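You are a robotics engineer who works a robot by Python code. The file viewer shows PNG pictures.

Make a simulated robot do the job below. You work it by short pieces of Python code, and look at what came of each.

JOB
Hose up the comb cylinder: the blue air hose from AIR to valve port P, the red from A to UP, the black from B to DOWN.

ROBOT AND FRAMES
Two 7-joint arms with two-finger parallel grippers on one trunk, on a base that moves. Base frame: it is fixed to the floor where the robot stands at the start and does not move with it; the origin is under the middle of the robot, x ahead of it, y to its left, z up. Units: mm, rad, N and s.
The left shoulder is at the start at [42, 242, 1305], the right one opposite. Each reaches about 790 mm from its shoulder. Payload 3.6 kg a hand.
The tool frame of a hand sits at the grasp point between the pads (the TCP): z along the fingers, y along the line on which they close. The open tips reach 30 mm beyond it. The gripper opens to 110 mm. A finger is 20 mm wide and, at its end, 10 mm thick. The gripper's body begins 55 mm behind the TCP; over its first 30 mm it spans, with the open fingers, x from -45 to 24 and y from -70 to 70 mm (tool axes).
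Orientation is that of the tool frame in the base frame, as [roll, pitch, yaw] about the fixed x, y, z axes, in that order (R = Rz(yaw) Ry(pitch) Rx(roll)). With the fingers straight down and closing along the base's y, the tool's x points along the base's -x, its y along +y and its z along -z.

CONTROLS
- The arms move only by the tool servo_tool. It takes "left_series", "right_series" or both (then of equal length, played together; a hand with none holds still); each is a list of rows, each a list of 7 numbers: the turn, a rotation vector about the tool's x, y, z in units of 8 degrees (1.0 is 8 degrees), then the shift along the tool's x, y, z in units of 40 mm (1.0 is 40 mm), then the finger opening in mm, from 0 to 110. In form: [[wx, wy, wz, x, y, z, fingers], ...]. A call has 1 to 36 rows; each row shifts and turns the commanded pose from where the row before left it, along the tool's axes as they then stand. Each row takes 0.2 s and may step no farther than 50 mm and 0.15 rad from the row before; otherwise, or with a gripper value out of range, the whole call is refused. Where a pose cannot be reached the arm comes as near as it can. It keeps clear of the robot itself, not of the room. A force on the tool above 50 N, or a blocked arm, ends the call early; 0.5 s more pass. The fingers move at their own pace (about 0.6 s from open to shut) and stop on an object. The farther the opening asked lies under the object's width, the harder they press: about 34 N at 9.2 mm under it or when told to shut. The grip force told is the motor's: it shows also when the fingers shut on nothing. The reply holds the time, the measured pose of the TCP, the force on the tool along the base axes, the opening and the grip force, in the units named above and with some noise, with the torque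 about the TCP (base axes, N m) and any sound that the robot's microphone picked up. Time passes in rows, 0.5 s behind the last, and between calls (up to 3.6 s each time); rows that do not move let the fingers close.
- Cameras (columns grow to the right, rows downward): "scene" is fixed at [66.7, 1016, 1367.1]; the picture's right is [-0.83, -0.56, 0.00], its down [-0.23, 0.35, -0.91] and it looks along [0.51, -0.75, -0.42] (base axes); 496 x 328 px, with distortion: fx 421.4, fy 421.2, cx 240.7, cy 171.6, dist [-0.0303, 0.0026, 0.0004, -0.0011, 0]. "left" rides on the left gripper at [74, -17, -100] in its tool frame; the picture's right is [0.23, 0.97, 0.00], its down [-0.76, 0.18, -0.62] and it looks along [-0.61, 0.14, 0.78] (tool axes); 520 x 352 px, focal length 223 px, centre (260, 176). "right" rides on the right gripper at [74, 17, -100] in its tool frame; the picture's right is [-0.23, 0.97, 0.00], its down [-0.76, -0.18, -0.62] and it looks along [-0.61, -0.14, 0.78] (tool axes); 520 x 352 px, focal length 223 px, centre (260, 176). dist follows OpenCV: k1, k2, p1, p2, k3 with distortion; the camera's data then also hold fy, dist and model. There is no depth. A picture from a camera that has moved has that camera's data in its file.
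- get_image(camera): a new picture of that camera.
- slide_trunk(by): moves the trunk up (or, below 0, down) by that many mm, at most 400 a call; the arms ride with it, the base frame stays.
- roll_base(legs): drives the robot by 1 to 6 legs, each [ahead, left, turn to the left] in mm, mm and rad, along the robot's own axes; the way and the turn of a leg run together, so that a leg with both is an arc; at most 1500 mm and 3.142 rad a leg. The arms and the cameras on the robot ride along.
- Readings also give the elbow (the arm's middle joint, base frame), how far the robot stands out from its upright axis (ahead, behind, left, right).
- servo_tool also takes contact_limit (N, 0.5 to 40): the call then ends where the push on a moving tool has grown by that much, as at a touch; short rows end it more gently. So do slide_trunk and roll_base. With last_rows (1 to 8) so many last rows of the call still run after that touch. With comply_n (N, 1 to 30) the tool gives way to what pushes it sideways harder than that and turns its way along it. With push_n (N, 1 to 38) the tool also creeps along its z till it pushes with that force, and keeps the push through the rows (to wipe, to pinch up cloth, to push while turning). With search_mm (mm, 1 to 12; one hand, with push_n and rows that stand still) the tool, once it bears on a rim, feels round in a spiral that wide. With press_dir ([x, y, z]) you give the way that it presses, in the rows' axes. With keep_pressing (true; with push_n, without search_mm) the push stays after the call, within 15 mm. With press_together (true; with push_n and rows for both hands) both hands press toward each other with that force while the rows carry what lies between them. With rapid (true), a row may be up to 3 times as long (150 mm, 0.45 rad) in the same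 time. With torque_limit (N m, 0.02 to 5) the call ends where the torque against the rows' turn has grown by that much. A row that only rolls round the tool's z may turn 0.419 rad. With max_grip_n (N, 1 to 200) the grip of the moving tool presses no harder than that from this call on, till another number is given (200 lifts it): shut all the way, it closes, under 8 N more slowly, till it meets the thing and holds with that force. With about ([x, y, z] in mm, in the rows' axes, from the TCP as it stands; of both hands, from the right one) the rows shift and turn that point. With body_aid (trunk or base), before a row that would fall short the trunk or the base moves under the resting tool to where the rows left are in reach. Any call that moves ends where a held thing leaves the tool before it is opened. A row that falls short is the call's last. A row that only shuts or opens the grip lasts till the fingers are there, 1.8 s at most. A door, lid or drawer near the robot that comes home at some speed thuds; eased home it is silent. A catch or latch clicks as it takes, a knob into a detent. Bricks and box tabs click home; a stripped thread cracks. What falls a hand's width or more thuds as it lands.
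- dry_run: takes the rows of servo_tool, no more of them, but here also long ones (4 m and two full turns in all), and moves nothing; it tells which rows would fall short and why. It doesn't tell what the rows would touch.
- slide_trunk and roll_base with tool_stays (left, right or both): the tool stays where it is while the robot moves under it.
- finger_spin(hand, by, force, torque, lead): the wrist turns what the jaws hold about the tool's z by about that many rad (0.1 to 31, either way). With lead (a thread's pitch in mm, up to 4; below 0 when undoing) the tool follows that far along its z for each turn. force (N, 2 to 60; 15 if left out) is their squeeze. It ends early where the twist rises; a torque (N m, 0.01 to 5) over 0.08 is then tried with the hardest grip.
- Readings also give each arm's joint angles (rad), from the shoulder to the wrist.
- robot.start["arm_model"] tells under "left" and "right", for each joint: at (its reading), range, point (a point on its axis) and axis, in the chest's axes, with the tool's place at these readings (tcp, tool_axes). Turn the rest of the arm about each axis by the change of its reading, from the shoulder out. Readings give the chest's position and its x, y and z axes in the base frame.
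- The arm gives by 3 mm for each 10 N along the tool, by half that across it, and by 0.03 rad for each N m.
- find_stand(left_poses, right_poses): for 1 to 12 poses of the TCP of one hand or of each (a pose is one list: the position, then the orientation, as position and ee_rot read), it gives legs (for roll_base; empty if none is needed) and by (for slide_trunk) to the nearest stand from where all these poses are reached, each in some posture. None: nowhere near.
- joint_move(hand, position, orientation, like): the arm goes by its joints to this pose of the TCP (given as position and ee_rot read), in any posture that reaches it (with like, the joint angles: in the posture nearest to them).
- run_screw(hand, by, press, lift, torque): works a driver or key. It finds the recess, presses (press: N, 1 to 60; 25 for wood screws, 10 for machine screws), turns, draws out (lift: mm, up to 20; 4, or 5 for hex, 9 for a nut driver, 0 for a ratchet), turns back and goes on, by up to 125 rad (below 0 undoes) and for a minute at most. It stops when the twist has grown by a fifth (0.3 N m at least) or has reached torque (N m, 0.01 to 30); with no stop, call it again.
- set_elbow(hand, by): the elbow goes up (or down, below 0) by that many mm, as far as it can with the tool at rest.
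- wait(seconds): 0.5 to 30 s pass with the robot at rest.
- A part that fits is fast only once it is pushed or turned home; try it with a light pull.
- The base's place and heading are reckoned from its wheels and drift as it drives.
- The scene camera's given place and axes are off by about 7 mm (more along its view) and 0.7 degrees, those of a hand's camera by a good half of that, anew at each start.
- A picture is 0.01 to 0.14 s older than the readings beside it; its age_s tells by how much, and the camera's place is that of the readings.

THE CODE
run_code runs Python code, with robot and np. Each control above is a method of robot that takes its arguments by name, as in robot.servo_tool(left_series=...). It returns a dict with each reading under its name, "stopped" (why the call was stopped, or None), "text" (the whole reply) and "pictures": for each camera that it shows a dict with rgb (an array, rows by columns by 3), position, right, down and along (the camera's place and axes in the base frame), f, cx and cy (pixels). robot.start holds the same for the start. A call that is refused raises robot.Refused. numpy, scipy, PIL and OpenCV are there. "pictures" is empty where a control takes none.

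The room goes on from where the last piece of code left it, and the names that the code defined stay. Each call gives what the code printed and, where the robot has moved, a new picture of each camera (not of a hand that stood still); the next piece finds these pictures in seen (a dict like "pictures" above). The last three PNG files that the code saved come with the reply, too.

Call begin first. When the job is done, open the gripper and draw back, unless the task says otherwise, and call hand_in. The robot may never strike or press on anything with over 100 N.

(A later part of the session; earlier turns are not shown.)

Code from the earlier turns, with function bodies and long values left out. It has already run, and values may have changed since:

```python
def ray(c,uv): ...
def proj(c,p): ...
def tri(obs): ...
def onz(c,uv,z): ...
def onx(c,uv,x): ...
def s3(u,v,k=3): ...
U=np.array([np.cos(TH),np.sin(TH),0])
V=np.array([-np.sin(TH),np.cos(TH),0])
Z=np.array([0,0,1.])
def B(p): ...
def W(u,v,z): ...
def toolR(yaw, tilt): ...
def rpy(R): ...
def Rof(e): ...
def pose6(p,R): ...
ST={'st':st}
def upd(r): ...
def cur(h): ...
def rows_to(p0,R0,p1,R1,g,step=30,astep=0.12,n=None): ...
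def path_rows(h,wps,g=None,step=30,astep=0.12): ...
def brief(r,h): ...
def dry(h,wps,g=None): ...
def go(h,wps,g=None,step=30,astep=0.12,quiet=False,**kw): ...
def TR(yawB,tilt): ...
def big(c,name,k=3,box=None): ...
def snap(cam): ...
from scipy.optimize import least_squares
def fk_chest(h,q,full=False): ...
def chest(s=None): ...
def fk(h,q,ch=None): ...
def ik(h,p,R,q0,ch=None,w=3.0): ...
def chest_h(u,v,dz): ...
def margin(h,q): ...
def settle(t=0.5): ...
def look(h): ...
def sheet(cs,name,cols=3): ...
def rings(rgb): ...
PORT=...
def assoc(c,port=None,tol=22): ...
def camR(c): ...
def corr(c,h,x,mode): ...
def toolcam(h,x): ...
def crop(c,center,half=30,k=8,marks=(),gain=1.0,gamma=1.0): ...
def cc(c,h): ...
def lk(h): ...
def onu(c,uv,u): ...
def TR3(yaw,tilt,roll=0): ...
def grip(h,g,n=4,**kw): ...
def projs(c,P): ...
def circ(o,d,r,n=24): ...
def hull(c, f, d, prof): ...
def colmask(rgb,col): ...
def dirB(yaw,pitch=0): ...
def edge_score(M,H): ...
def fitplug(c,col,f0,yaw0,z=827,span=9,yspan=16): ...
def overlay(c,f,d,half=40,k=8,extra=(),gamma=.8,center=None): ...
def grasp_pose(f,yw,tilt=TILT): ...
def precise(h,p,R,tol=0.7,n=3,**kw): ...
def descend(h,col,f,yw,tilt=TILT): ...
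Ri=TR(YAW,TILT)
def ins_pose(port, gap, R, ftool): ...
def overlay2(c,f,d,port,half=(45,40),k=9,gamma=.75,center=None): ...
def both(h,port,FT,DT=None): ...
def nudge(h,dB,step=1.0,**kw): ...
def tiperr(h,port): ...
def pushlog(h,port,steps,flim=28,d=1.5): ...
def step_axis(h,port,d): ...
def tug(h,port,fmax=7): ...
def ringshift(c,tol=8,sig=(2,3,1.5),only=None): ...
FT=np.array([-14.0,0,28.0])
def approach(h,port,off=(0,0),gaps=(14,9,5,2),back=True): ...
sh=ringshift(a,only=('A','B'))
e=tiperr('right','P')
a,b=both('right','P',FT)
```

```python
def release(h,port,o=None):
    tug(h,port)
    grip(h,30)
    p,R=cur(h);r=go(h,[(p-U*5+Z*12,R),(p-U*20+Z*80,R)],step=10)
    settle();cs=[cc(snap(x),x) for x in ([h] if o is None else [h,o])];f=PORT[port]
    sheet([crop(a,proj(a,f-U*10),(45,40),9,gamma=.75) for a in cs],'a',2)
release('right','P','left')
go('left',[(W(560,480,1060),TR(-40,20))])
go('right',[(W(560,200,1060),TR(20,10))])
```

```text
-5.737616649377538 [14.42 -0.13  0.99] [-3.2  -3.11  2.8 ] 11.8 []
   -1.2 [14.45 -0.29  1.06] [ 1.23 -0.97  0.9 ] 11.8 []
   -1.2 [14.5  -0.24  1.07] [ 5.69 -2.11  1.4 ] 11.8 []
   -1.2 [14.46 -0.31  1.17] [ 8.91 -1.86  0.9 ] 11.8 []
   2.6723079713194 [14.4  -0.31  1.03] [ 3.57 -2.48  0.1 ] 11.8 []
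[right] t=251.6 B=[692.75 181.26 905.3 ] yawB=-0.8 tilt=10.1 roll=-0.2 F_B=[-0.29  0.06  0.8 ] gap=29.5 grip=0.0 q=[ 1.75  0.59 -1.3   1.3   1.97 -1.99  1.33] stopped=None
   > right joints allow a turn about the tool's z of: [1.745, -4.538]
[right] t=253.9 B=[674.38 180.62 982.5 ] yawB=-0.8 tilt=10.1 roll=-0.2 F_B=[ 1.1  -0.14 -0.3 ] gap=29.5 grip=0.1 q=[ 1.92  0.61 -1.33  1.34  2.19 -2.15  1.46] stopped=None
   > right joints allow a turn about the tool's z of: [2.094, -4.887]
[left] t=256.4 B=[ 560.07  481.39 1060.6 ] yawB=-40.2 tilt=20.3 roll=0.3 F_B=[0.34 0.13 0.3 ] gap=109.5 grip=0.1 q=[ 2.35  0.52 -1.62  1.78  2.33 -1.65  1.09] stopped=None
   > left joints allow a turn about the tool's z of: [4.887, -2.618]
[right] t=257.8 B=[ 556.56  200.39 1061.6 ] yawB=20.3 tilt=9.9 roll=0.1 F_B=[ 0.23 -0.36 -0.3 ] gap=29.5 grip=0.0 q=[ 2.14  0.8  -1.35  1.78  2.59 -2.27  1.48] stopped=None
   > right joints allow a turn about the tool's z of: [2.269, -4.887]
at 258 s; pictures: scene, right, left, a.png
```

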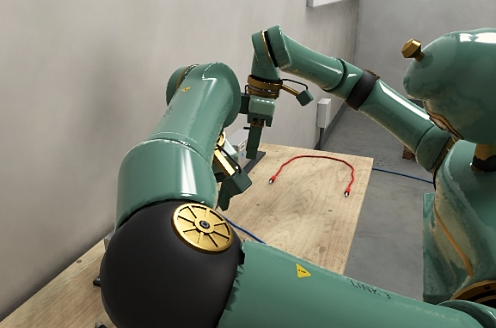

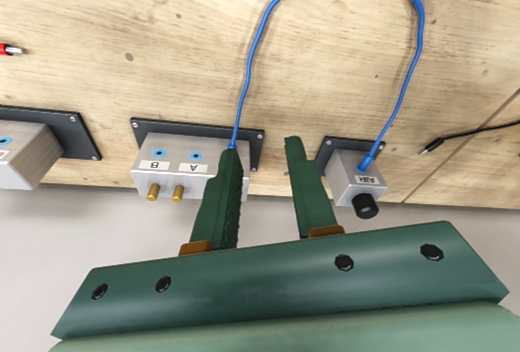

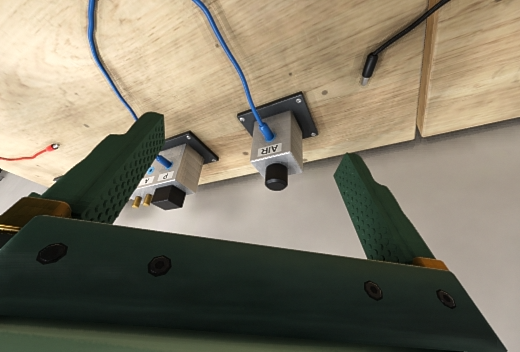

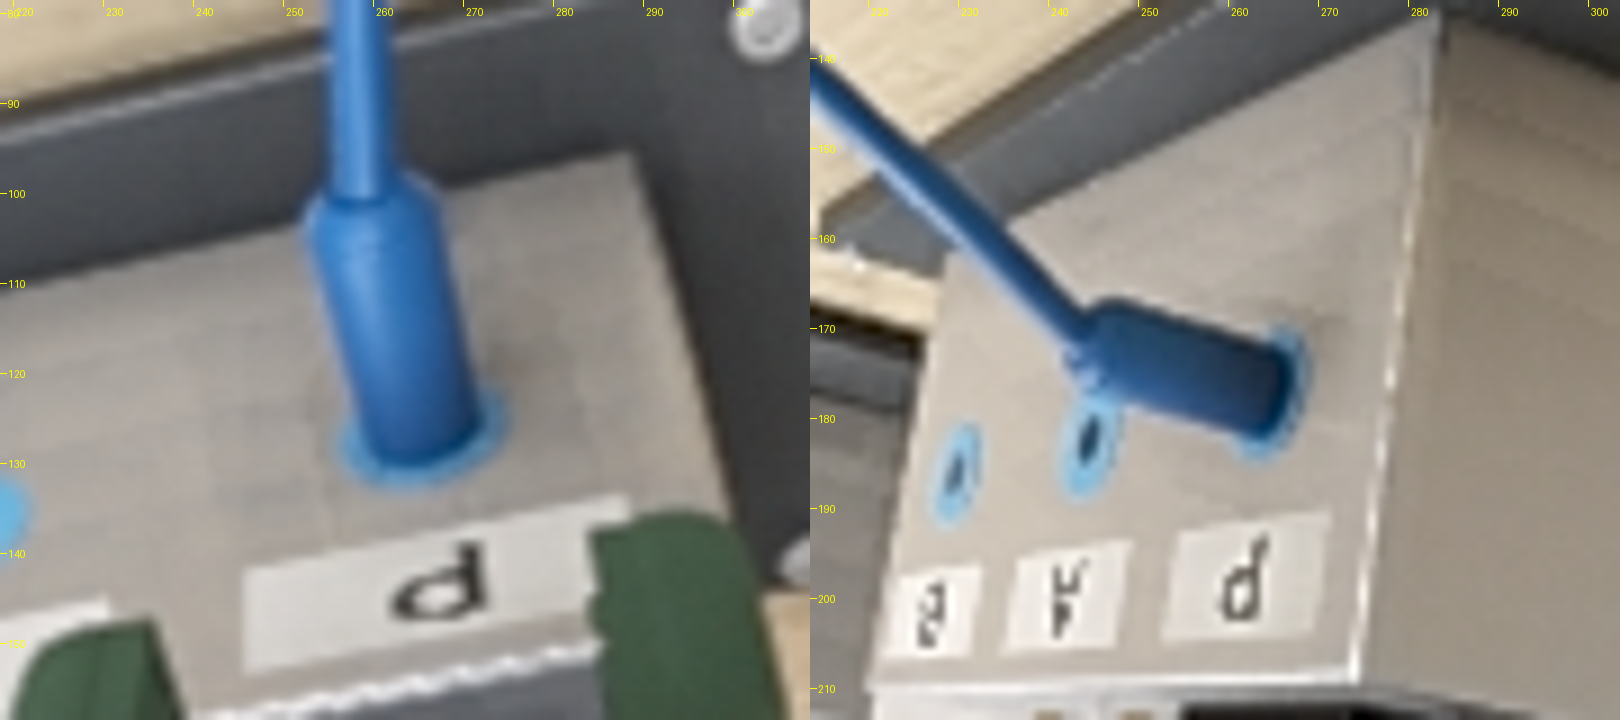

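```python
r=upd(robot.slide_trunk(by=140,tool_stays='both'));brief(r,'right')
r=upd(robot.roll_base(legs=[[0,-230,0.004]]));brief(r,'right');brief(r,'left');print(r['robot x, y, heading'],B(r['robot x, y, heading']),r['chest position'])
V2=[]
for p,y,t in [((600,30,980),0,15),((600,-170,980),0,15),((590,-60,960),10,20)]:
    go('right',[(W(*p),TR(y,t))],g=110,quiet=True);V2.append(lk('right'))
sheet(V2,'a',3)
for c in V2: ringshift(c,tol=15,sig=(10,10,1))
```

```text
[right] t=260.6 B=[ 556.51  200.6  1061.1 ] yawB=20.4 tilt=9.7 roll=0.3 F_B=[ 0.51 -0.93  0.2 ] gap=29.5 grip=0.1 q=[ 1.6   0.77 -1.28  1.73  2.12 -2.03  1.25] stopped=None
[right] t=262.8 B=[ 555.9   -28.08 1059.8 ] yawB=20.4 tilt=9.7 roll=0.1 F_B=[ 0.51 -0.01 -0.2 ] gap=29.5 grip=0.0 q=[ 1.6   0.77 -1.28  1.73  2.12 -2.04  1.25] stopped=None
[left] t=262.8 B=[ 558.02  251.79 1061.  ] yawB=-39.6 tilt=20.3 roll=0.2 F_B=[-0.15 -0.68 -0.5 ] gap=109.5 grip=0.1 q=[ 1.94  0.49 -1.76  1.73  1.96 -1.38  0.97] stopped=None
[-13.0, 197.9, 0.21] [ 30.14 196.02   0.21] [34.2, 204.5, 1203.9]
rings ['B', 'UP'] shift(B) [-1.07 -3.39  0.86] res 0.17343933889222285
rings ['B', 'DOWN', 'UP'] shift(B) [-0.17 -4.34  0.  ] res 0.7832990138260527
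rings ['UP'] shift(B) [-3.2  -4.21 -0.  ] res 0.00455699239103069
at 269 s; pictures: scene, right, left, a.png
```

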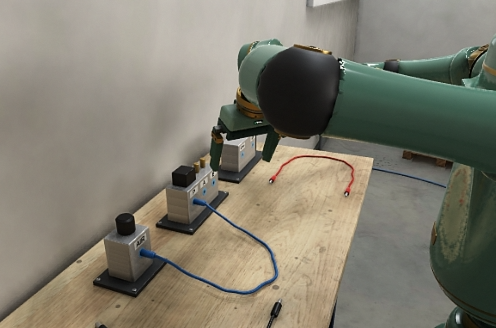

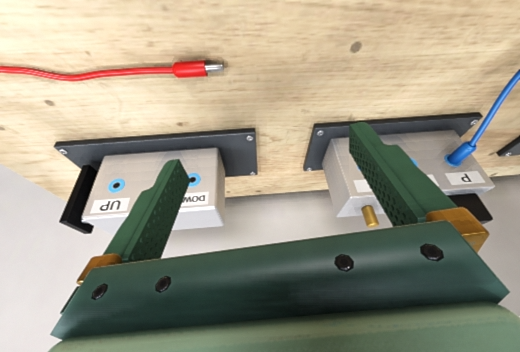

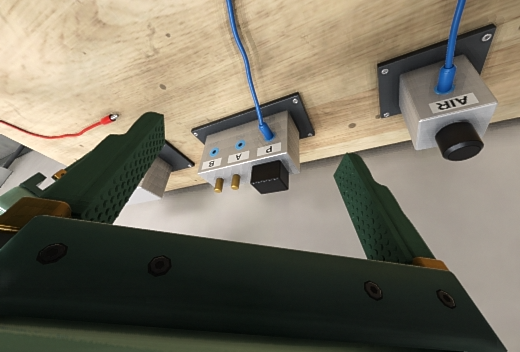

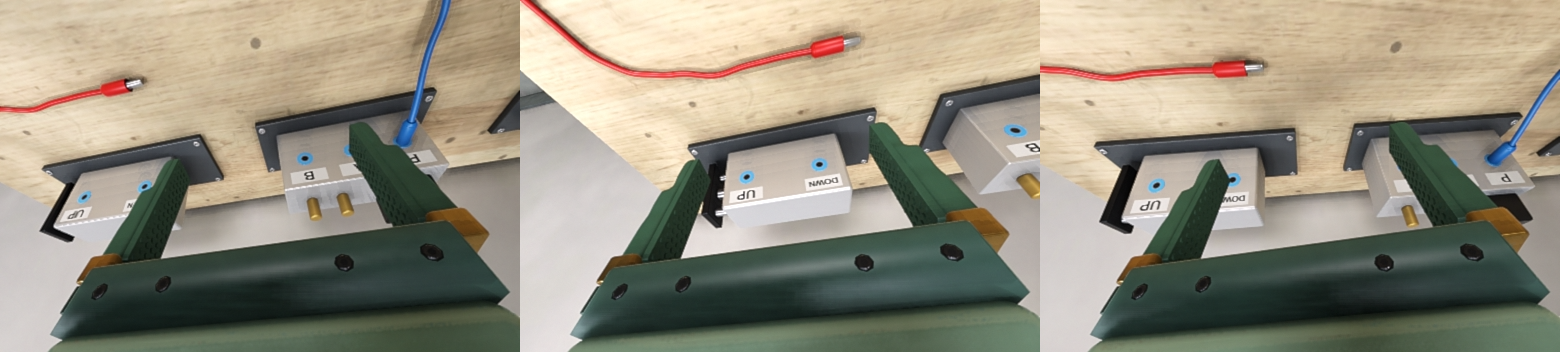

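```python
for k in PORT: PORT[k]=PORT[k]+W(-1.2,-4,0.2)
gp=W(383,-122,827);Rg=TR(90,10)
wps=[(W(480,-100,980),TR(60,10)),(gp-Rg[:,2]*25+Z*70,Rg)]
print(dry('right',wps+[(gp-Rg[:,2]*25,Rg)]))
r=go('right',wps,g=40)
c=lk('right');print(B(ST['st']['right_elbow']))
f,yw=fitplug(c,'red',gp+V*15,90,span=12,yspan=24)
sheet([overlay(c,f,dirB(yw))],'a',1)
```

```text
every row is in reach
[right] t=272.3 B=[ 383.25 -123.99  920.6 ] yawB=90.0 tilt=10.1 roll=-0.4 F_B=[ 0.54  0.6  -0.3 ] gap=39.9 grip=0.0 q=[ 1.04  1.36 -1.18  2.21  1.89 -1.56 -0.3 ] stopped=None
   > right joints allow a turn about the tool's z of: [3.316, -2.618]
[ 167.95 -346.67 1153.5 ]
plug front [ 380.37 -101.77] yaw 89.3 score 0.76
at 273 s; pictures: scene, right, a.png
```

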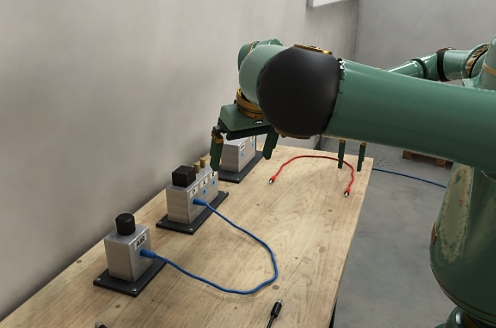

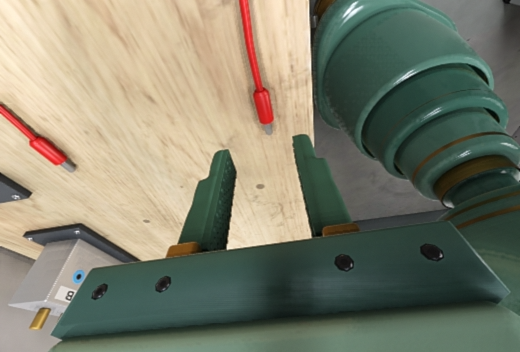

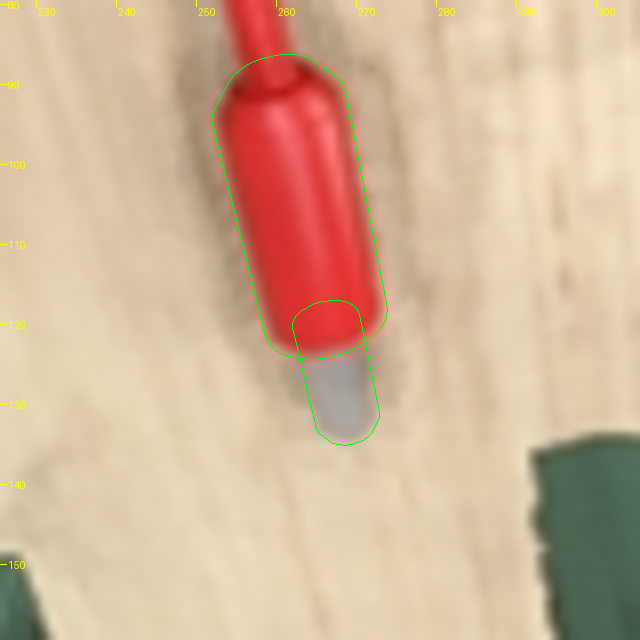

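```python
BACK=17
f,yw,ims=descend('right','red',f,yw);sheet(ims,'a',2)
```

```text
plug front [ 381.29 -103.62] yaw 89.0 score 0.73
[right] t=279.2 B=[ 381.95 -123.39  850.4 ] yawB=88.9 tilt=10.1 roll=-0.0 F_B=[0.06 1.21 1.9 ] gap=32.1 grip=0.1 q=[ 0.9   1.29 -1.23  2.11  1.67 -1.38 -0.38] stopped=stopped in row 10 (right hand): the force on the tool changed by as much as was asked; the commanded pose now lies on the row's line, as far along as the tool got
   > right joints allow a turn about the tool's z of: [3.316, -2.618]
   > stopped in row 10 (right hand): the force on the tool changed by as much as was asked; the commanded pose now lies on the row's line, as far along as the tool got
err [ 0.85  1.61 -1.22]
plug front [ 380.74 -102.27] yaw 88.7 score 0.65
front in tool [-16.61   1.36  26.74]
at 280 s; pictures: scene, right, a.png
```

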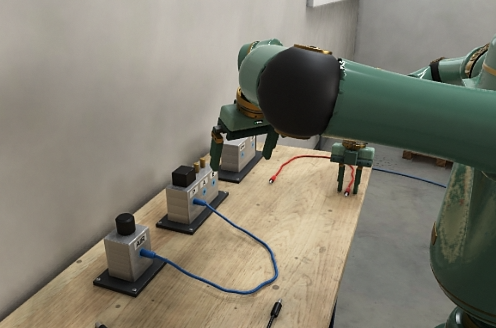

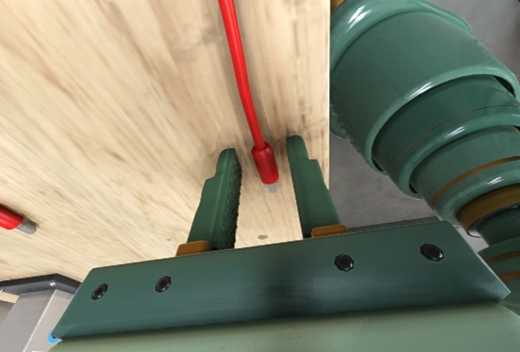

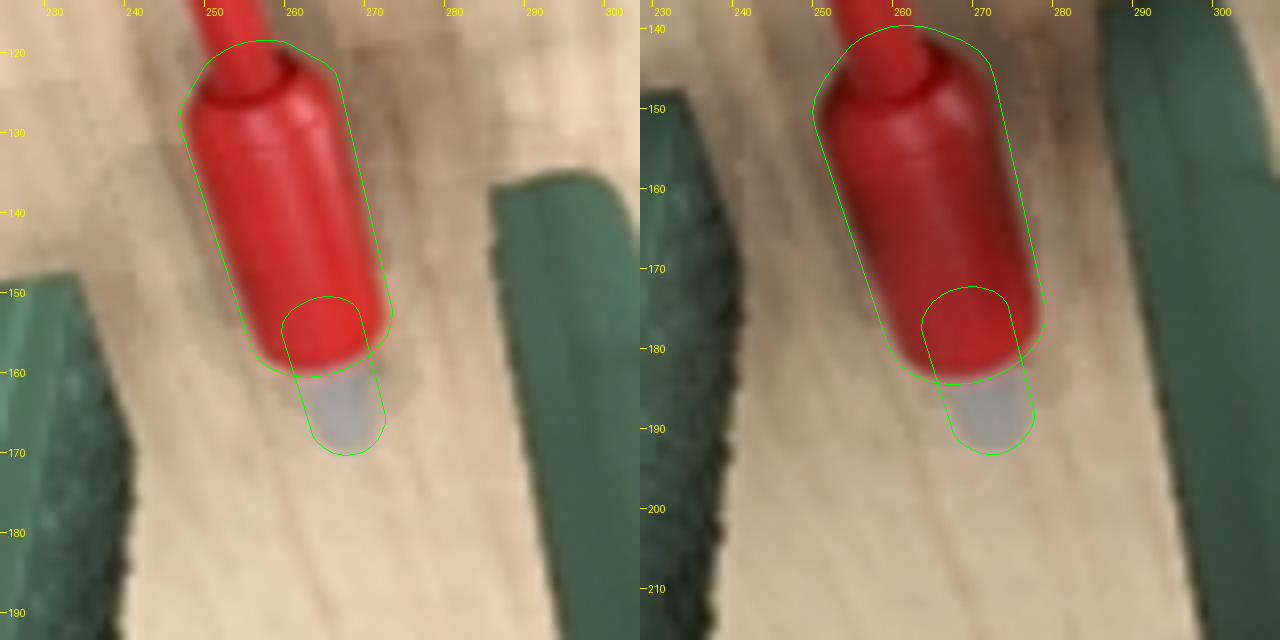

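```python
grip('right',0)
p,R=cur('right')
r=go('right',[(p+Z*50,R)],step=10)
go('left',[(W(580,340,1030),TR(-65,25))],quiet=True)
FT=np.array([-16.8,0,28.0])
r=go('right',[(W(500,20,925),TR(50,10))],step=15,astep=.08)
r=upd(robot.slide_trunk(by=-120,tool_stays='both'));brief(r,'right');print(r['chest position'])
wps=[(W(585,100,915),TR(15,10)),(ins_pose('A',30,Ri,FT),Ri)]
print(dry('right',wps+[(ins_pose('A',-25,Ri,FT),Ri)]))
r=go('right',wps,step=12,astep=.08)
wps=[(W(628,262,935),TR(-70,35))]
print(dry('left',wps))
r=go('left',wps,step=20)
approach('right','A',gaps=(16,9),back=False)
a,b=both('right','A',FT);sh=ringshift(a,only=('B',))
```

```text
[right] t=280.9 B=[ 381.88 -123.69  850.4 ] yawB=88.9 tilt=10.0 roll=-0.0 F_B=[-0.53 -0.09  1.3 ] gap=11.8 grip=34.1 q=[ 0.9   1.29 -1.23  2.11  1.67 -1.39 -0.37] stopped=None
   > right joints allow a turn about the tool's z of: [3.316, -2.618]
[right] t=282.3 B=[ 381.98 -125.55  901.8 ] yawB=89.1 tilt=10.0 roll=-0.0 F_B=[-0.68 -0.77 -0.3 ] gap=11.8 grip=34.5 q=[ 0.98  1.35 -1.18  2.19  1.82 -1.51 -0.31] stopped=None
   > right joints allow a turn about the tool's z of: [3.316, -2.618]
[right] t=286.7 B=[501.36  21.6  924.8 ] yawB=49.8 tilt=9.9 roll=0.3 F_B=[0.79 0.34 0.2 ] gap=11.8 grip=33.9 q=[ 1.26  0.76 -1.29  1.89  1.77 -1.77  0.75] stopped=None
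   > right joints allow a turn about the tool's z of: [2.269, -3.84]
[right] t=289.2 B=[501.36  21.6  925.1 ] yawB=49.8 tilt=9.9 roll=0.3 F_B=[ 0.02  1.02 -0.2 ] gap=11.8 grip=34.0 q=[ 1.68  0.84 -1.26  2.11  2.18 -1.99  1.04] stopped=None
[76.0, 214.5, 1082.6]
every row is in reach
[right] t=292.9 B=[641.66 122.22 902.1 ] yawB=-0.5 tilt=10.1 roll=-0.0 F_B=[-0.76  0.27 -0.1 ] gap=11.8 grip=34.4 q=[ 1.8   0.3  -1.48  1.38  1.98 -1.9   1.69] stopped=None
   > right joints allow a turn about the tool's z of: [1.396, -4.887]
every row is in reach
[left] t=294.8 B=[628.5  264.74 937.7 ] yawB=-70.1 tilt=34.6 roll=-0.2 F_B=[ 0.12  1.   -0.9 ] gap=109.5 grip=0.0 q=[ 1.8   0.63 -1.48  1.62  2.04 -1.25  0.09] stopped=None
   > left joints allow a turn about the tool's z of: [3.316, -3.665]
 gap 16 [-14.21  -0.88   1.01]
 gap 9 [-7.44 -0.25 -0.59]
tip-port (B) [-7.45 -0.16 -0.59]
no rings
at 299 s; pictures: scene, right, left, a.png
```

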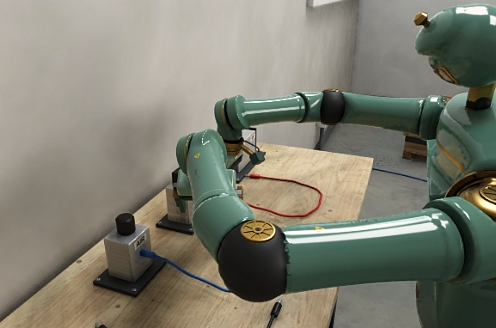

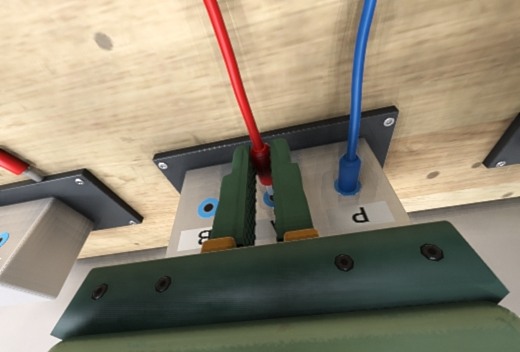

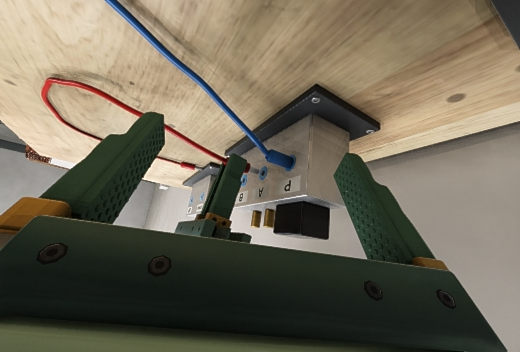

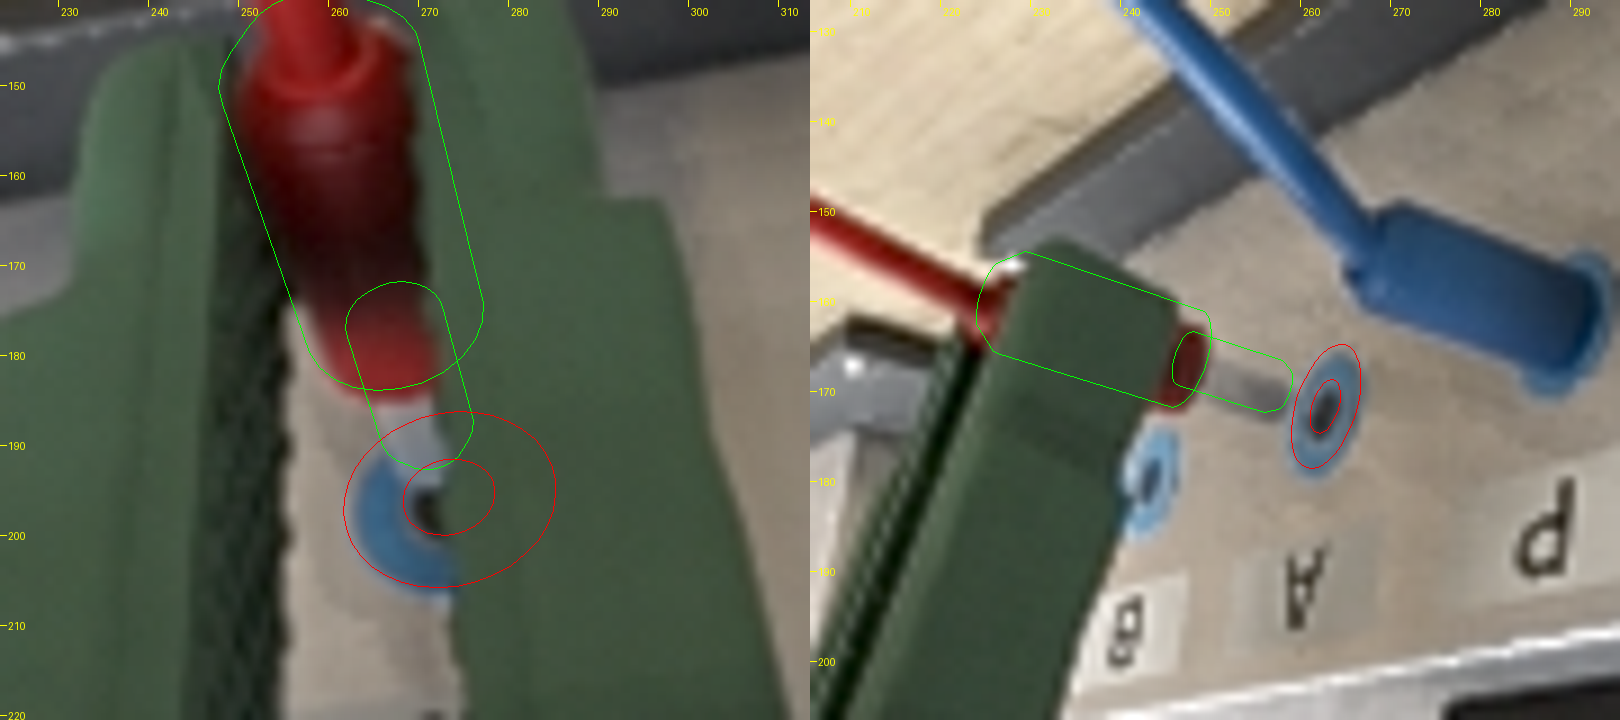

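```python
approach('right','A',off=(0.3,-0.5),gaps=(4,1),back=False)
r=nudge('right',[11,0,0],contact_limit=10);e=tiperr('right','A');print(e)
if e[0]>4: r=pushlog('right','A',14,flim=22)
a,b=both('right','A',FT)
```

```text
gap 4 [-6.41  0.76  0.71]
 gap 1 [-1.03  0.15 -0.89]
[right] t=305.4 B=[681.22 122.77 903.  ] yawB=-0.6 tilt=9.9 roll=-0.1 F_B=[-5.59 -1.63  0.8 ] gap=11.8 grip=33.9 q=[ 1.78  0.2  -1.44  1.13  1.95 -1.89  1.52] stopped=None
   > right joints allow a turn about the tool's z of: [1.571, -4.538]
[ 8.32  0.59 -1.2 ]
0 [ 8.75  0.63 -1.2 ] [-7.78 -1.03  0.2 ] 11.8 []
1 [ 8.43  1.3  -2.17] [-11.68  -3.08   2.2 ] 11.8 []
2 [ 9.64  0.81 -0.81] [-15.62  -3.38   3.1 ] 11.8 []
3 [12.61  0.82 -0.87] [-12.56  -1.46   3.1 ] 11.8 []
4 [14.21  0.75 -1.37] [-11.71  -2.25   3.1 ] 11.8 ['heard: snap']
5 [14.45  0.82 -1.38] [-15.18  -2.24   1.8 ] 11.8 []
6 [14.55  0.68 -1.33] [-19.4   -2.89   3.3 ] 11.8 []
7 [14.52  0.78 -1.4 ] [-22.82  -4.12   2.4 ] 11.8 []
tip-port (B) [14.46  1.23 -0.  ]
at 312 s; pictures: scene, right, a.png
```

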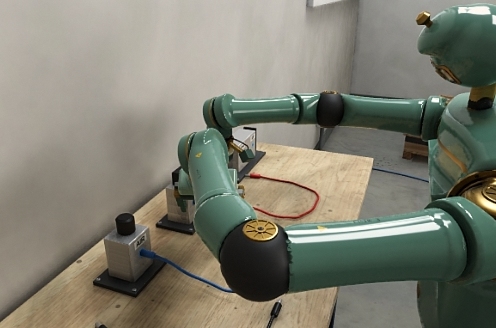

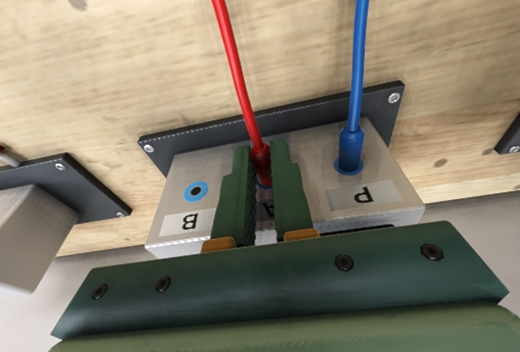

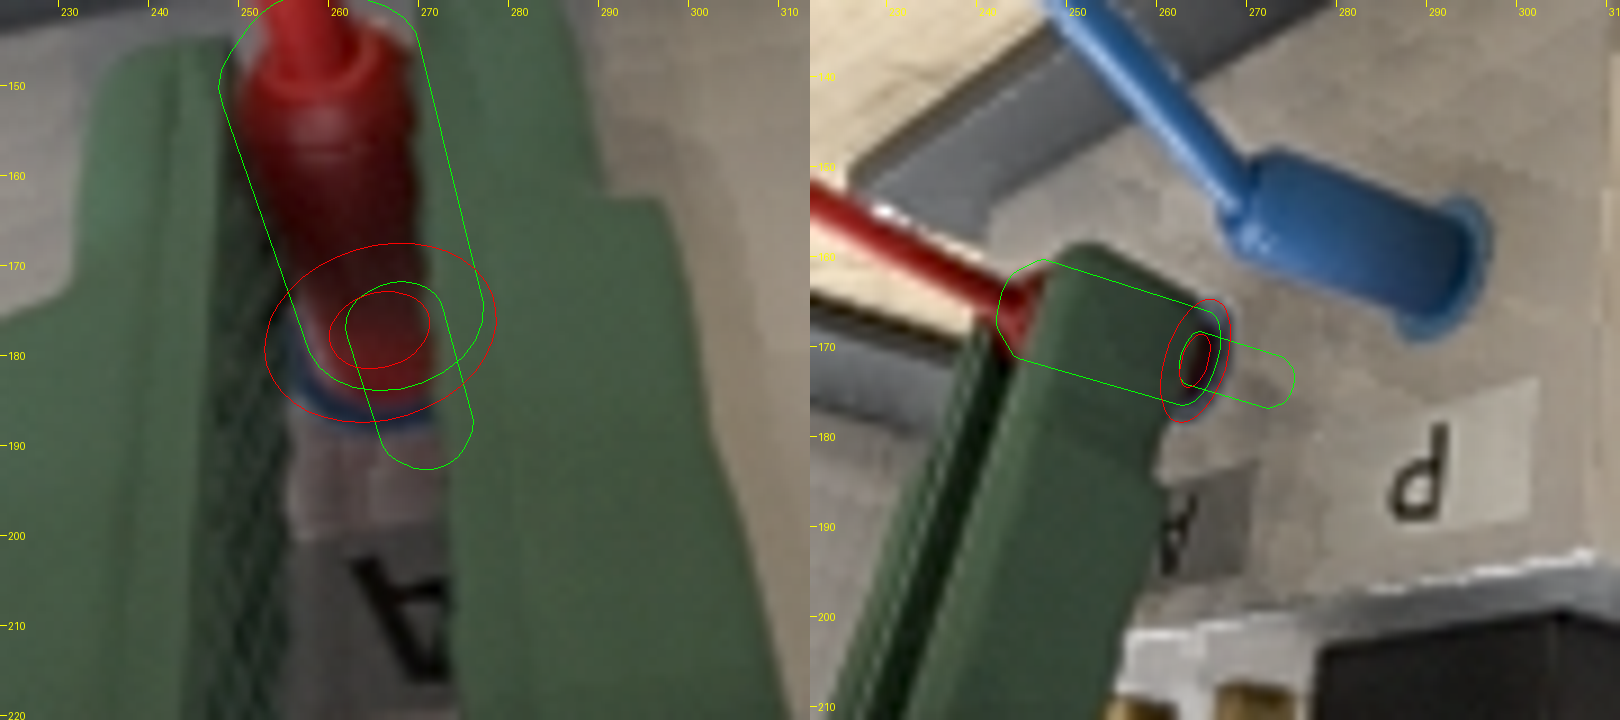

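```python
release('right','A','left')
go('left',[(W(580,330,1040),TR(-65,25))],quiet=True)
go('right',[(W(590,-100,980),TR(20,5))],g=110)
c=lk('right');big(c,'b',3)
```

```text
-5.877492920383246 [14.33  1.48  0.  ] [-6.26 -2.57  2.9 ] 11.8 []
   -1.2 [14.33  1.48  0.  ] [-5.48 -0.8   2.1 ] 11.8 []
   -1.2 [14.12  1.06 -0.79] [-2.22 -0.86  3.4 ] 11.8 []
   -1.2 [14.05  1.05 -0.71] [ 1.07 -1.24  3.2 ] 11.8 []
   -1.2 [13.98  1.03 -0.77] [5.38 0.31 1.7 ] 11.8 []
   -1.2 [14.05  1.12 -0.61] [8.36 0.4  2.4 ] 11.8 []
   2.507480267351222 [14.03  1.15 -0.66] [2.55 0.49 2.4 ] 11.8 []
[right] t=317.6 B=[686.41 122.64 901.7 ] yawB=-0.5 tilt=9.7 roll=-0.2 F_B=[-0.64  0.35 -0.3 ] gap=29.7 grip=0.1 q=[ 1.78  0.19 -1.44  1.09  1.94 -1.89  1.5 ] stopped=None
   > right joints allow a turn about the tool's z of: [1.571, -4.538]
[right] t=319.8 B=[666.23 122.61 980.8 ] yawB=-0.5 tilt=9.7 roll=-0.2 F_B=[-0.21  1.38  1.  ] gap=29.7 grip=0.1 q=[ 1.94  0.22 -1.43  1.18  2.15 -2.04  1.64] stopped=None
   > right joints allow a turn about the tool's z of: [1.92, -4.887]
[right] t=324.0 B=[587.69 -99.97 981.5 ] yawB=20.2 tilt=5.4 roll=-0.0 F_B=[ 0.99  0.29 -0.2 ] gap=110.1 grip=0.0 q=[ 1.86  0.9  -1.32  1.67  2.35 -2.19  1.18] stopped=None
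   > right joints allow a turn about the tool's z of: [2.443, -4.538]
at 325 s; pictures: scene, right, left, a.png, b.png
```

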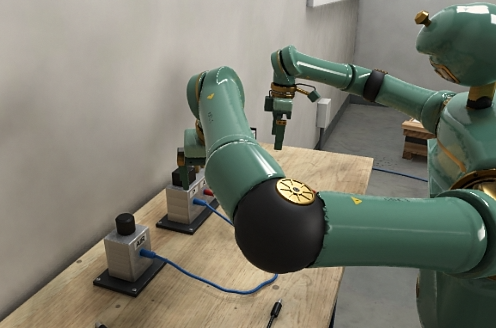

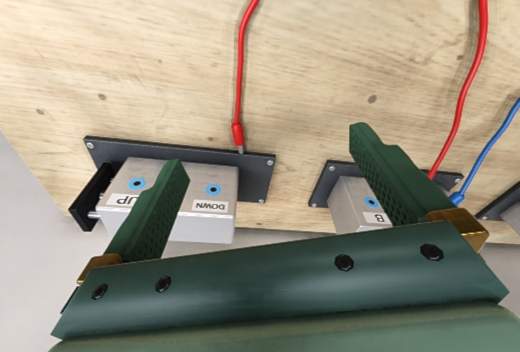

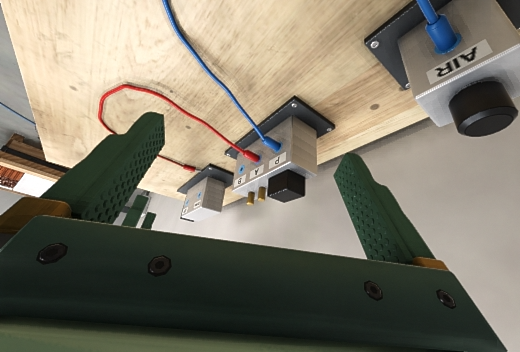

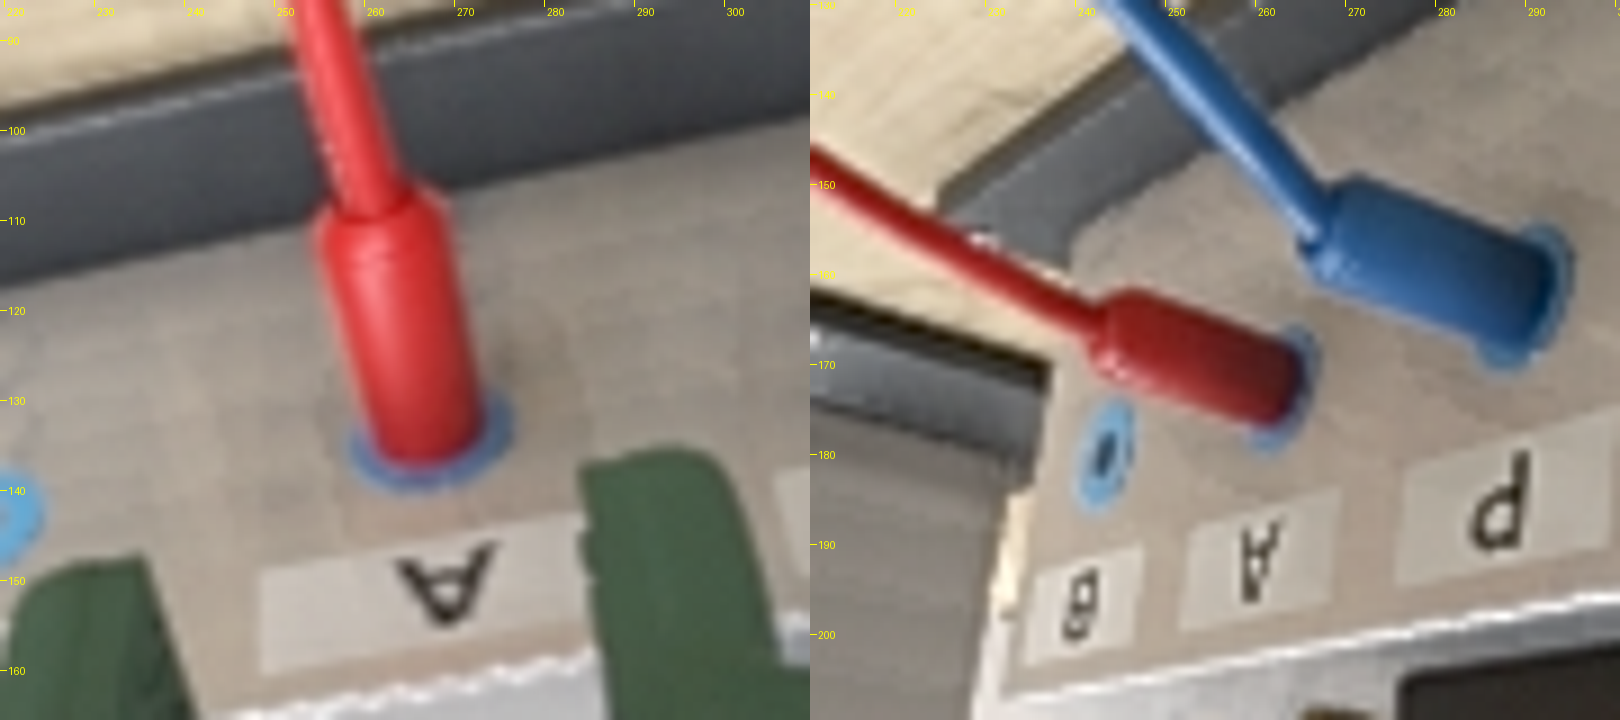

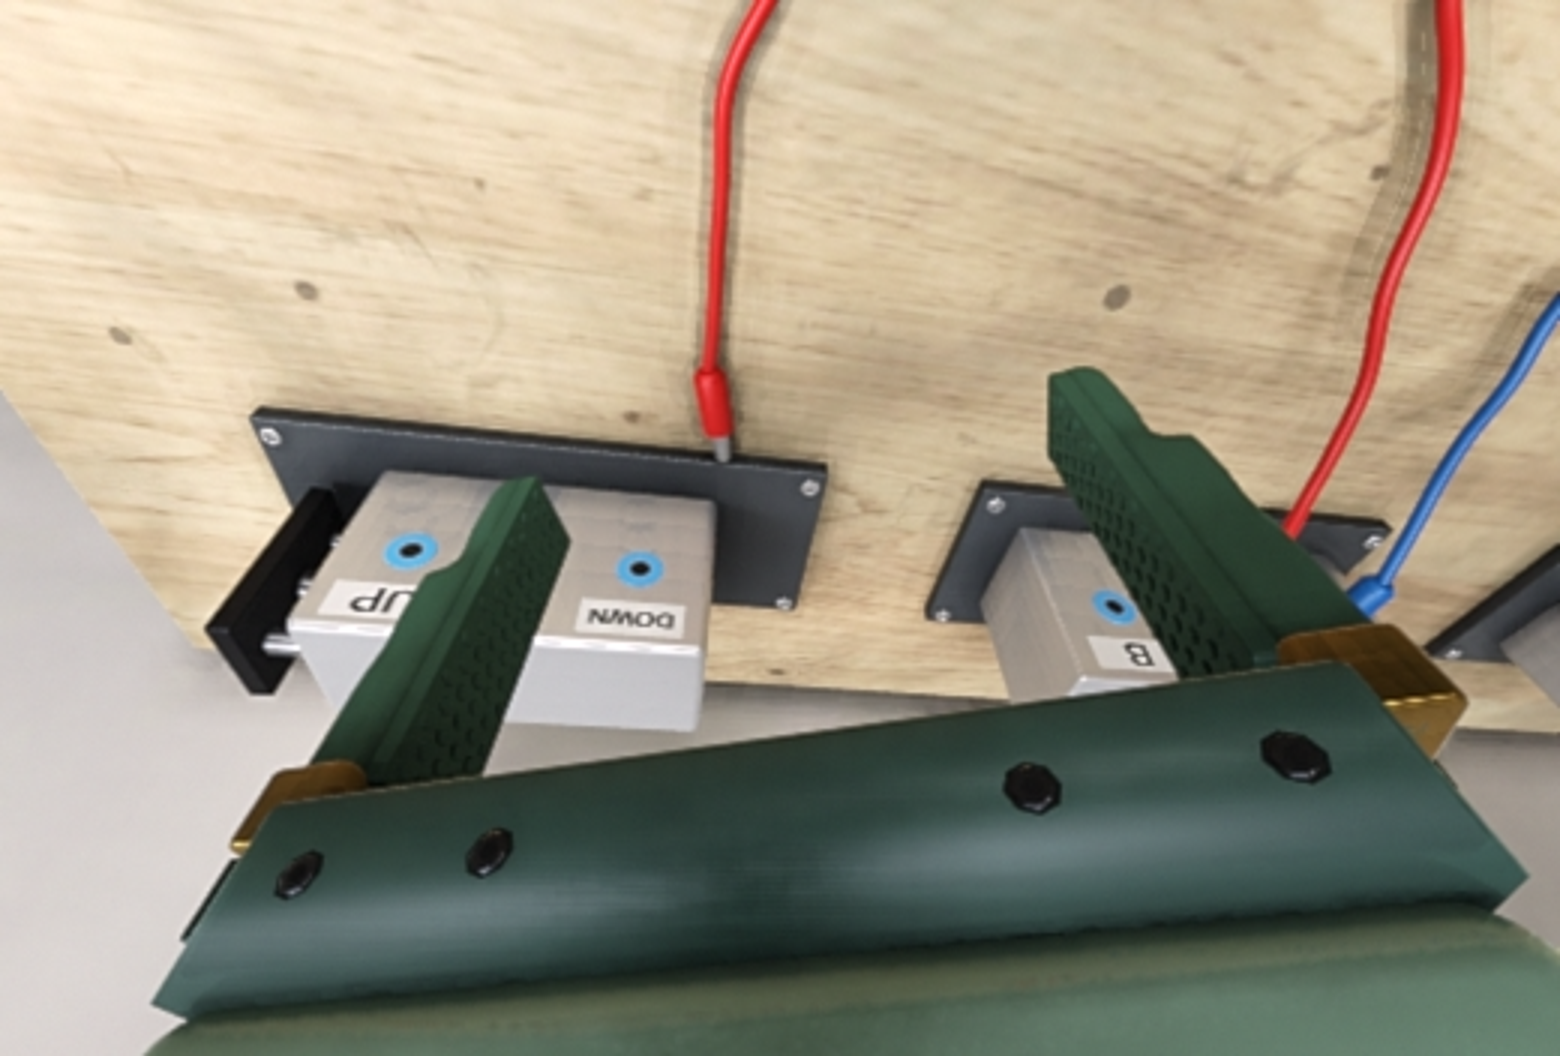

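```python
f0=onz(c,(238.5,143),827);print(B(f0),B(onz(c,(241,153),827)))
f,yw=fitplug(c,'red',f0,15,span=6,yspan=24)
print('cyl top',B(onu(c,(232,215),707)),B(onu(c,(96,207),705.5)),'plate',B(onz(c,(275,156),828)),B(onz(c,(84,139),828)))
sh=ringshift(c)
p,R=grasp_pose(f,yw,14)
go('right',[(p+Z*75-dirB(yw)*10,R)],g=36)
c2=lk('right');f,yw=fitplug(c2,'red',f,yw,span=6,yspan=16)
sheet([overlay(c,f,dirB(yw)),overlay(c2,f,dirB(yw))],'a',2)
```

```text
[ 670.82 -115.05  827.  ] [ 686.79 -110.66  827.  ]
plug front [ 669.98 -114.29] yaw 11.7 score 0.80
cyl top [ 707.   -115.85  915.53] [ 705.5  -257.95  916.84] plate [685.95 -64.09 828.  ] [ 686.08 -307.84  828.  ]
rings ['UP', 'DOWN', 'B'] shift(B) [ 0.23  0.25 -1.02] res 0.32719262047271513
[right] t=325.6 B=[ 640.2  -121.85  925.4 ] yawB=11.7 tilt=13.9 roll=0.1 F_B=[-0.38  0.6  -0.4 ] gap=36.2 grip=0.1 q=[ 1.63  0.89 -1.18  1.58  1.97 -1.94  1.05] stopped=None
   > right joints allow a turn about the tool's z of: [2.094, -4.363]
plug front [ 671.39 -114.07] yaw 11.9 score 0.78
at 326 s; pictures: scene, right, a.png
```

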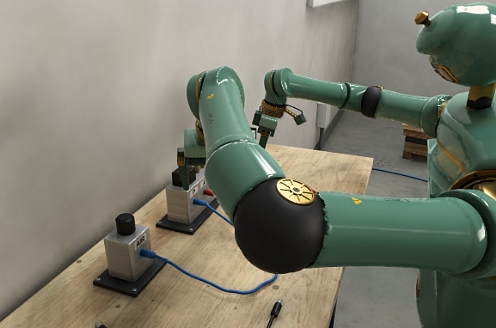

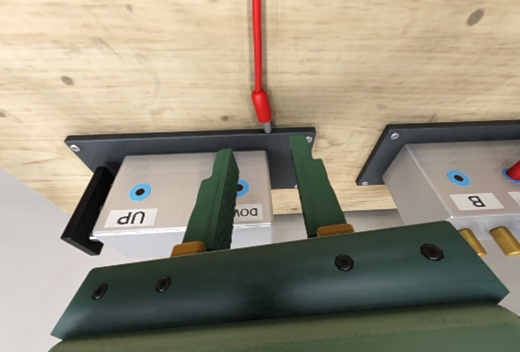

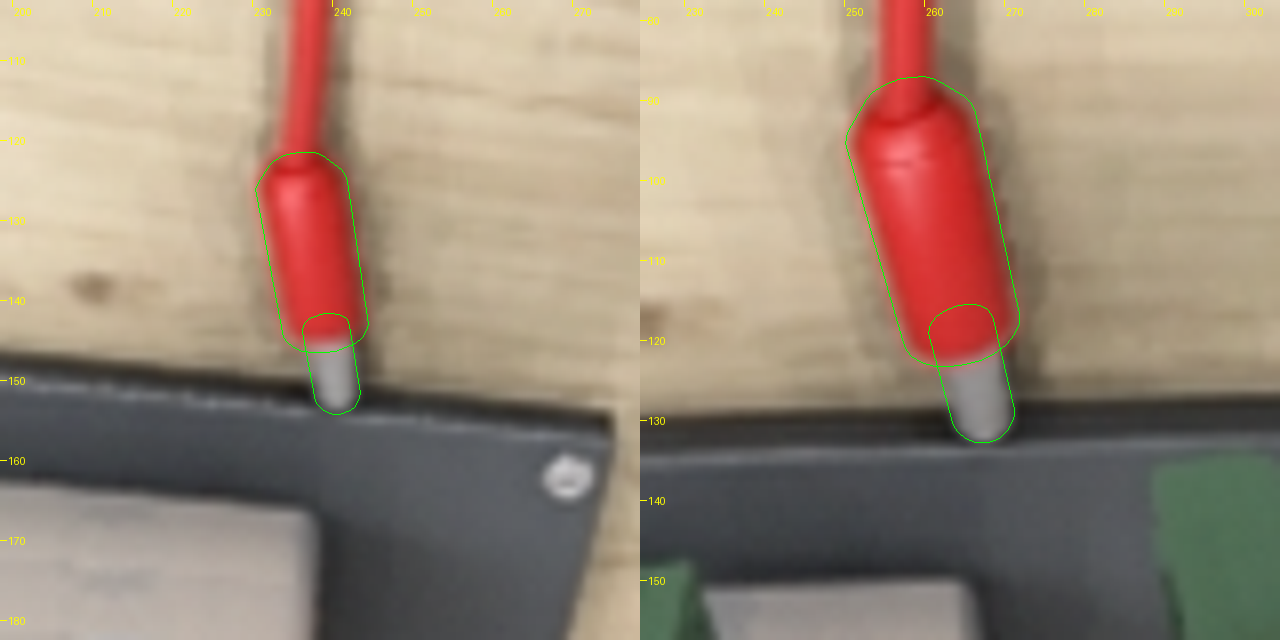

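```python
BACK=17.5
f,yw,ims=descend('right','red',f,yw);sheet(ims,'a',2)
```

```text
plug front [ 669.38 -114.14] yaw 12.9 score 0.70
[right] t=331.8 B=[ 647.62 -119.81  851.6 ] yawB=13.0 tilt=9.9 roll=-0.3 F_B=[ 0.08 -0.12  0.7 ] gap=32.4 grip=0.0 q=[ 1.5   0.82 -1.2   1.46  1.85 -1.84  0.93] stopped=stopped in row 9 (right hand): the force on the tool changed by as much as was asked; the commanded pose now lies on the row's line, as far along as the tool got
   > right joints allow a turn about the tool's z of: [2.094, -4.014]
   > stopped in row 9 (right hand): the force on the tool changed by as much as was asked; the commanded pose now lies on the row's line, as far along as the tool got
err [-0.27 -0.83  0.08]
plug front [ 669.25 -114.5 ] yaw 12.6 score 0.65
front in tool [-17.51   0.51  28.13]
at 332 s; pictures: scene, right, a.png
```

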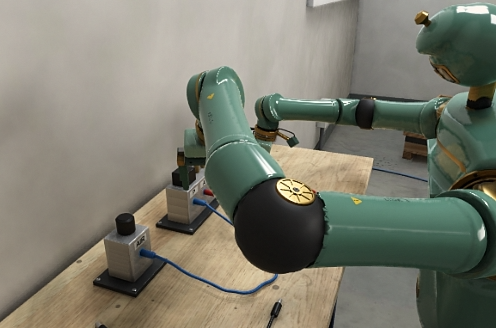

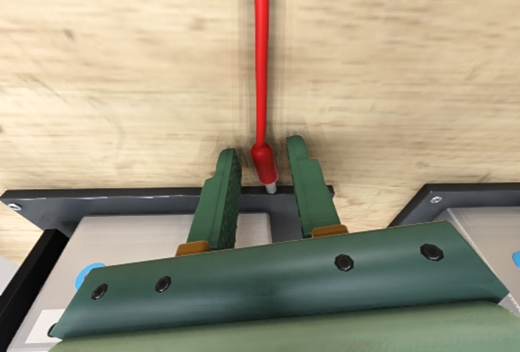

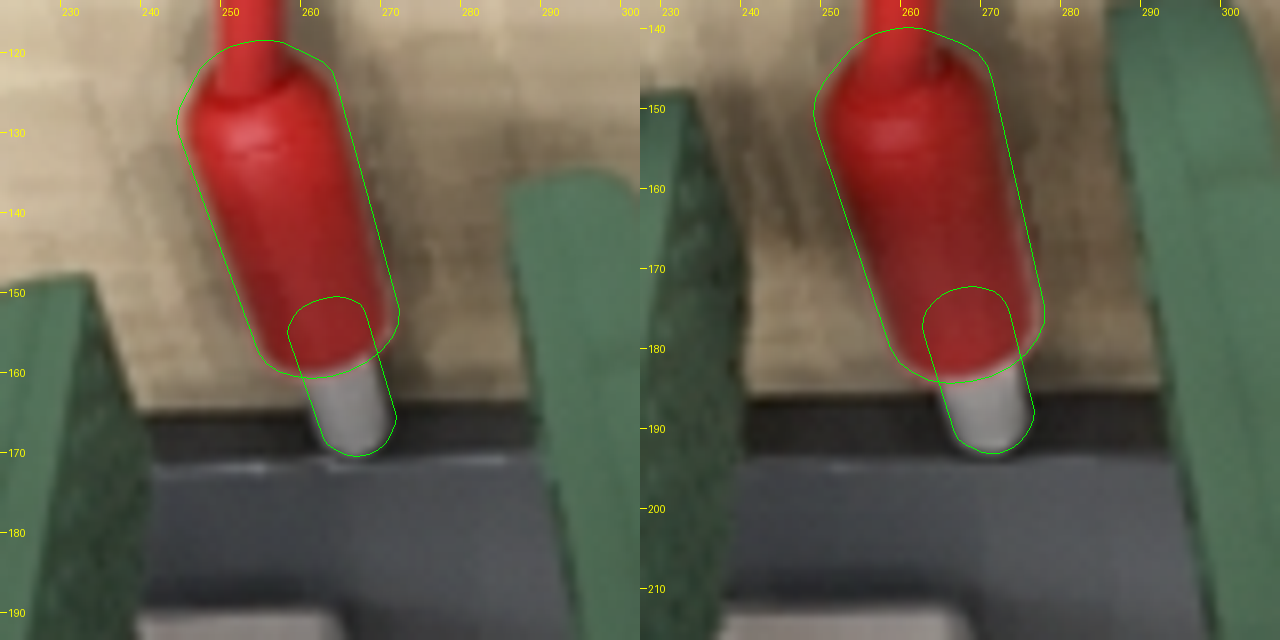

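```python
grip('right',0)
p,R=cur('right')
r=go('right',[(p-dirB(yw)*8+Z*8,R),(p-dirB(yw)*20+Z*50,R)],step=6)
FT=np.array([-17.0,0,27.3])
wps=[(ins_pose('UP',30,Ri,FT),Ri)]
print(dry('right',wps+[(ins_pose('UP',-25,Ri,FT),Ri)]))
r=go('right',wps,step=12,astep=.08)
for p in[(610,-60,930),(590,-30,930),(570,-50,930),(580,0,930)]:
    for yt in[(-70,38),(-62,42)]:
        print(p,yt,dry('left',[(W(580,150,1000),TR(-68,32)),(W(*p),TR(*yt))])[:150])
```

```text
[right] t=333.5 B=[ 649.72 -119.56  852.1 ] yawB=13.0 tilt=9.9 roll=-0.3 F_B=[0.48 0.3  1.6 ] gap=11.7 grip=33.7 q=[ 1.51  0.82 -1.2   1.46  1.85 -1.84  0.93] stopped=None
   > right joints allow a turn about the tool's z of: [2.094, -4.014]
[right] t=335.8 B=[ 627.66 -123.89  900.2 ] yawB=13.0 tilt=9.9 roll=-0.3 F_B=[ 0.93  0.51 -0.5 ] gap=11.7 grip=33.7 q=[ 1.6   0.89 -1.2   1.58  1.99 -1.95  1.04] stopped=None
   > right joints allow a turn about the tool's z of: [2.094, -4.363]
every row is in reach
[right] t=338.1 B=[ 640.8  -230.97  904.6 ] yawB=-0.5 tilt=10.1 roll=0.1 F_B=[ 0.16 -0.65  0.2 ] gap=11.7 grip=34.1 q=[ 1.59  0.99 -1.16  1.36  1.96 -1.93  0.96] stopped=None
   > right joints allow a turn about the tool's z of: [2.094, -4.014]
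(610, -60, 930) (-70, 38) every row is in reach
(610, -60, 930) (-62, 42) every row is in reach
(590, -30, 930) (-70, 38) every row is in reach
(590, -30, 930) (-62, 42) every row is in reach
(570, -50, 930) (-70, 38) every row is in reach
(570, -50, 930) (-62, 42) every row is in reach
(580, 0, 930) (-70, 38) every row is in reach
(580, 0, 930) (-62, 42) every row is in reach
at 338 s; pictures: scene, right
```

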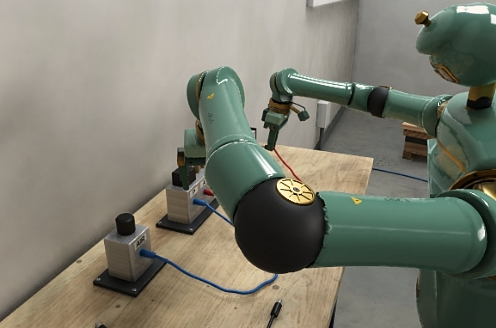

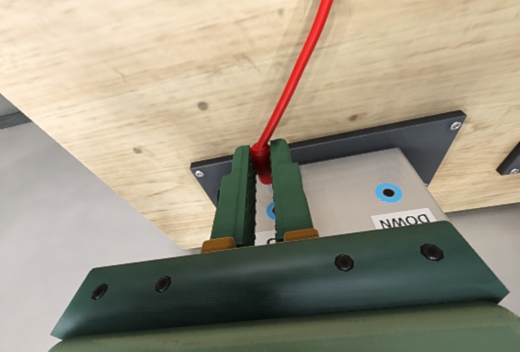

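```python
r=go('left',[(W(580,150,1000),TR(-68,32)),(W(612,-60,930),TR(-70,38))],step=20)
approach('right','UP',gaps=(18,9),back=False)
a,b=both('right','UP',FT);sh=ringshift(a,only=('DOWN',))
```

```text
[left] t=342.9 B=[611.81 -58.2  930.9 ] yawB=-70.2 tilt=37.8 roll=-0.3 F_B=[-0.3  -0.44 -0.5 ] gap=109.5 grip=0.1 q=[ 1.78 -0.35 -1.47  0.77  1.84 -1.13  0.18] stopped=None
   > left joints allow a turn about the tool's z of: [3.142, -2.967]
 gap 18 [-18.4    0.05  -0.45]
 gap 9 [-9.37  0.21  0.75]
tip-port (B) [-9.37  0.32  0.75]
rings ['DOWN'] shift(B) [0.59 1.36 0.69] res 0.019591487718940925
at 347 s; pictures: scene, right, left, a.png
```

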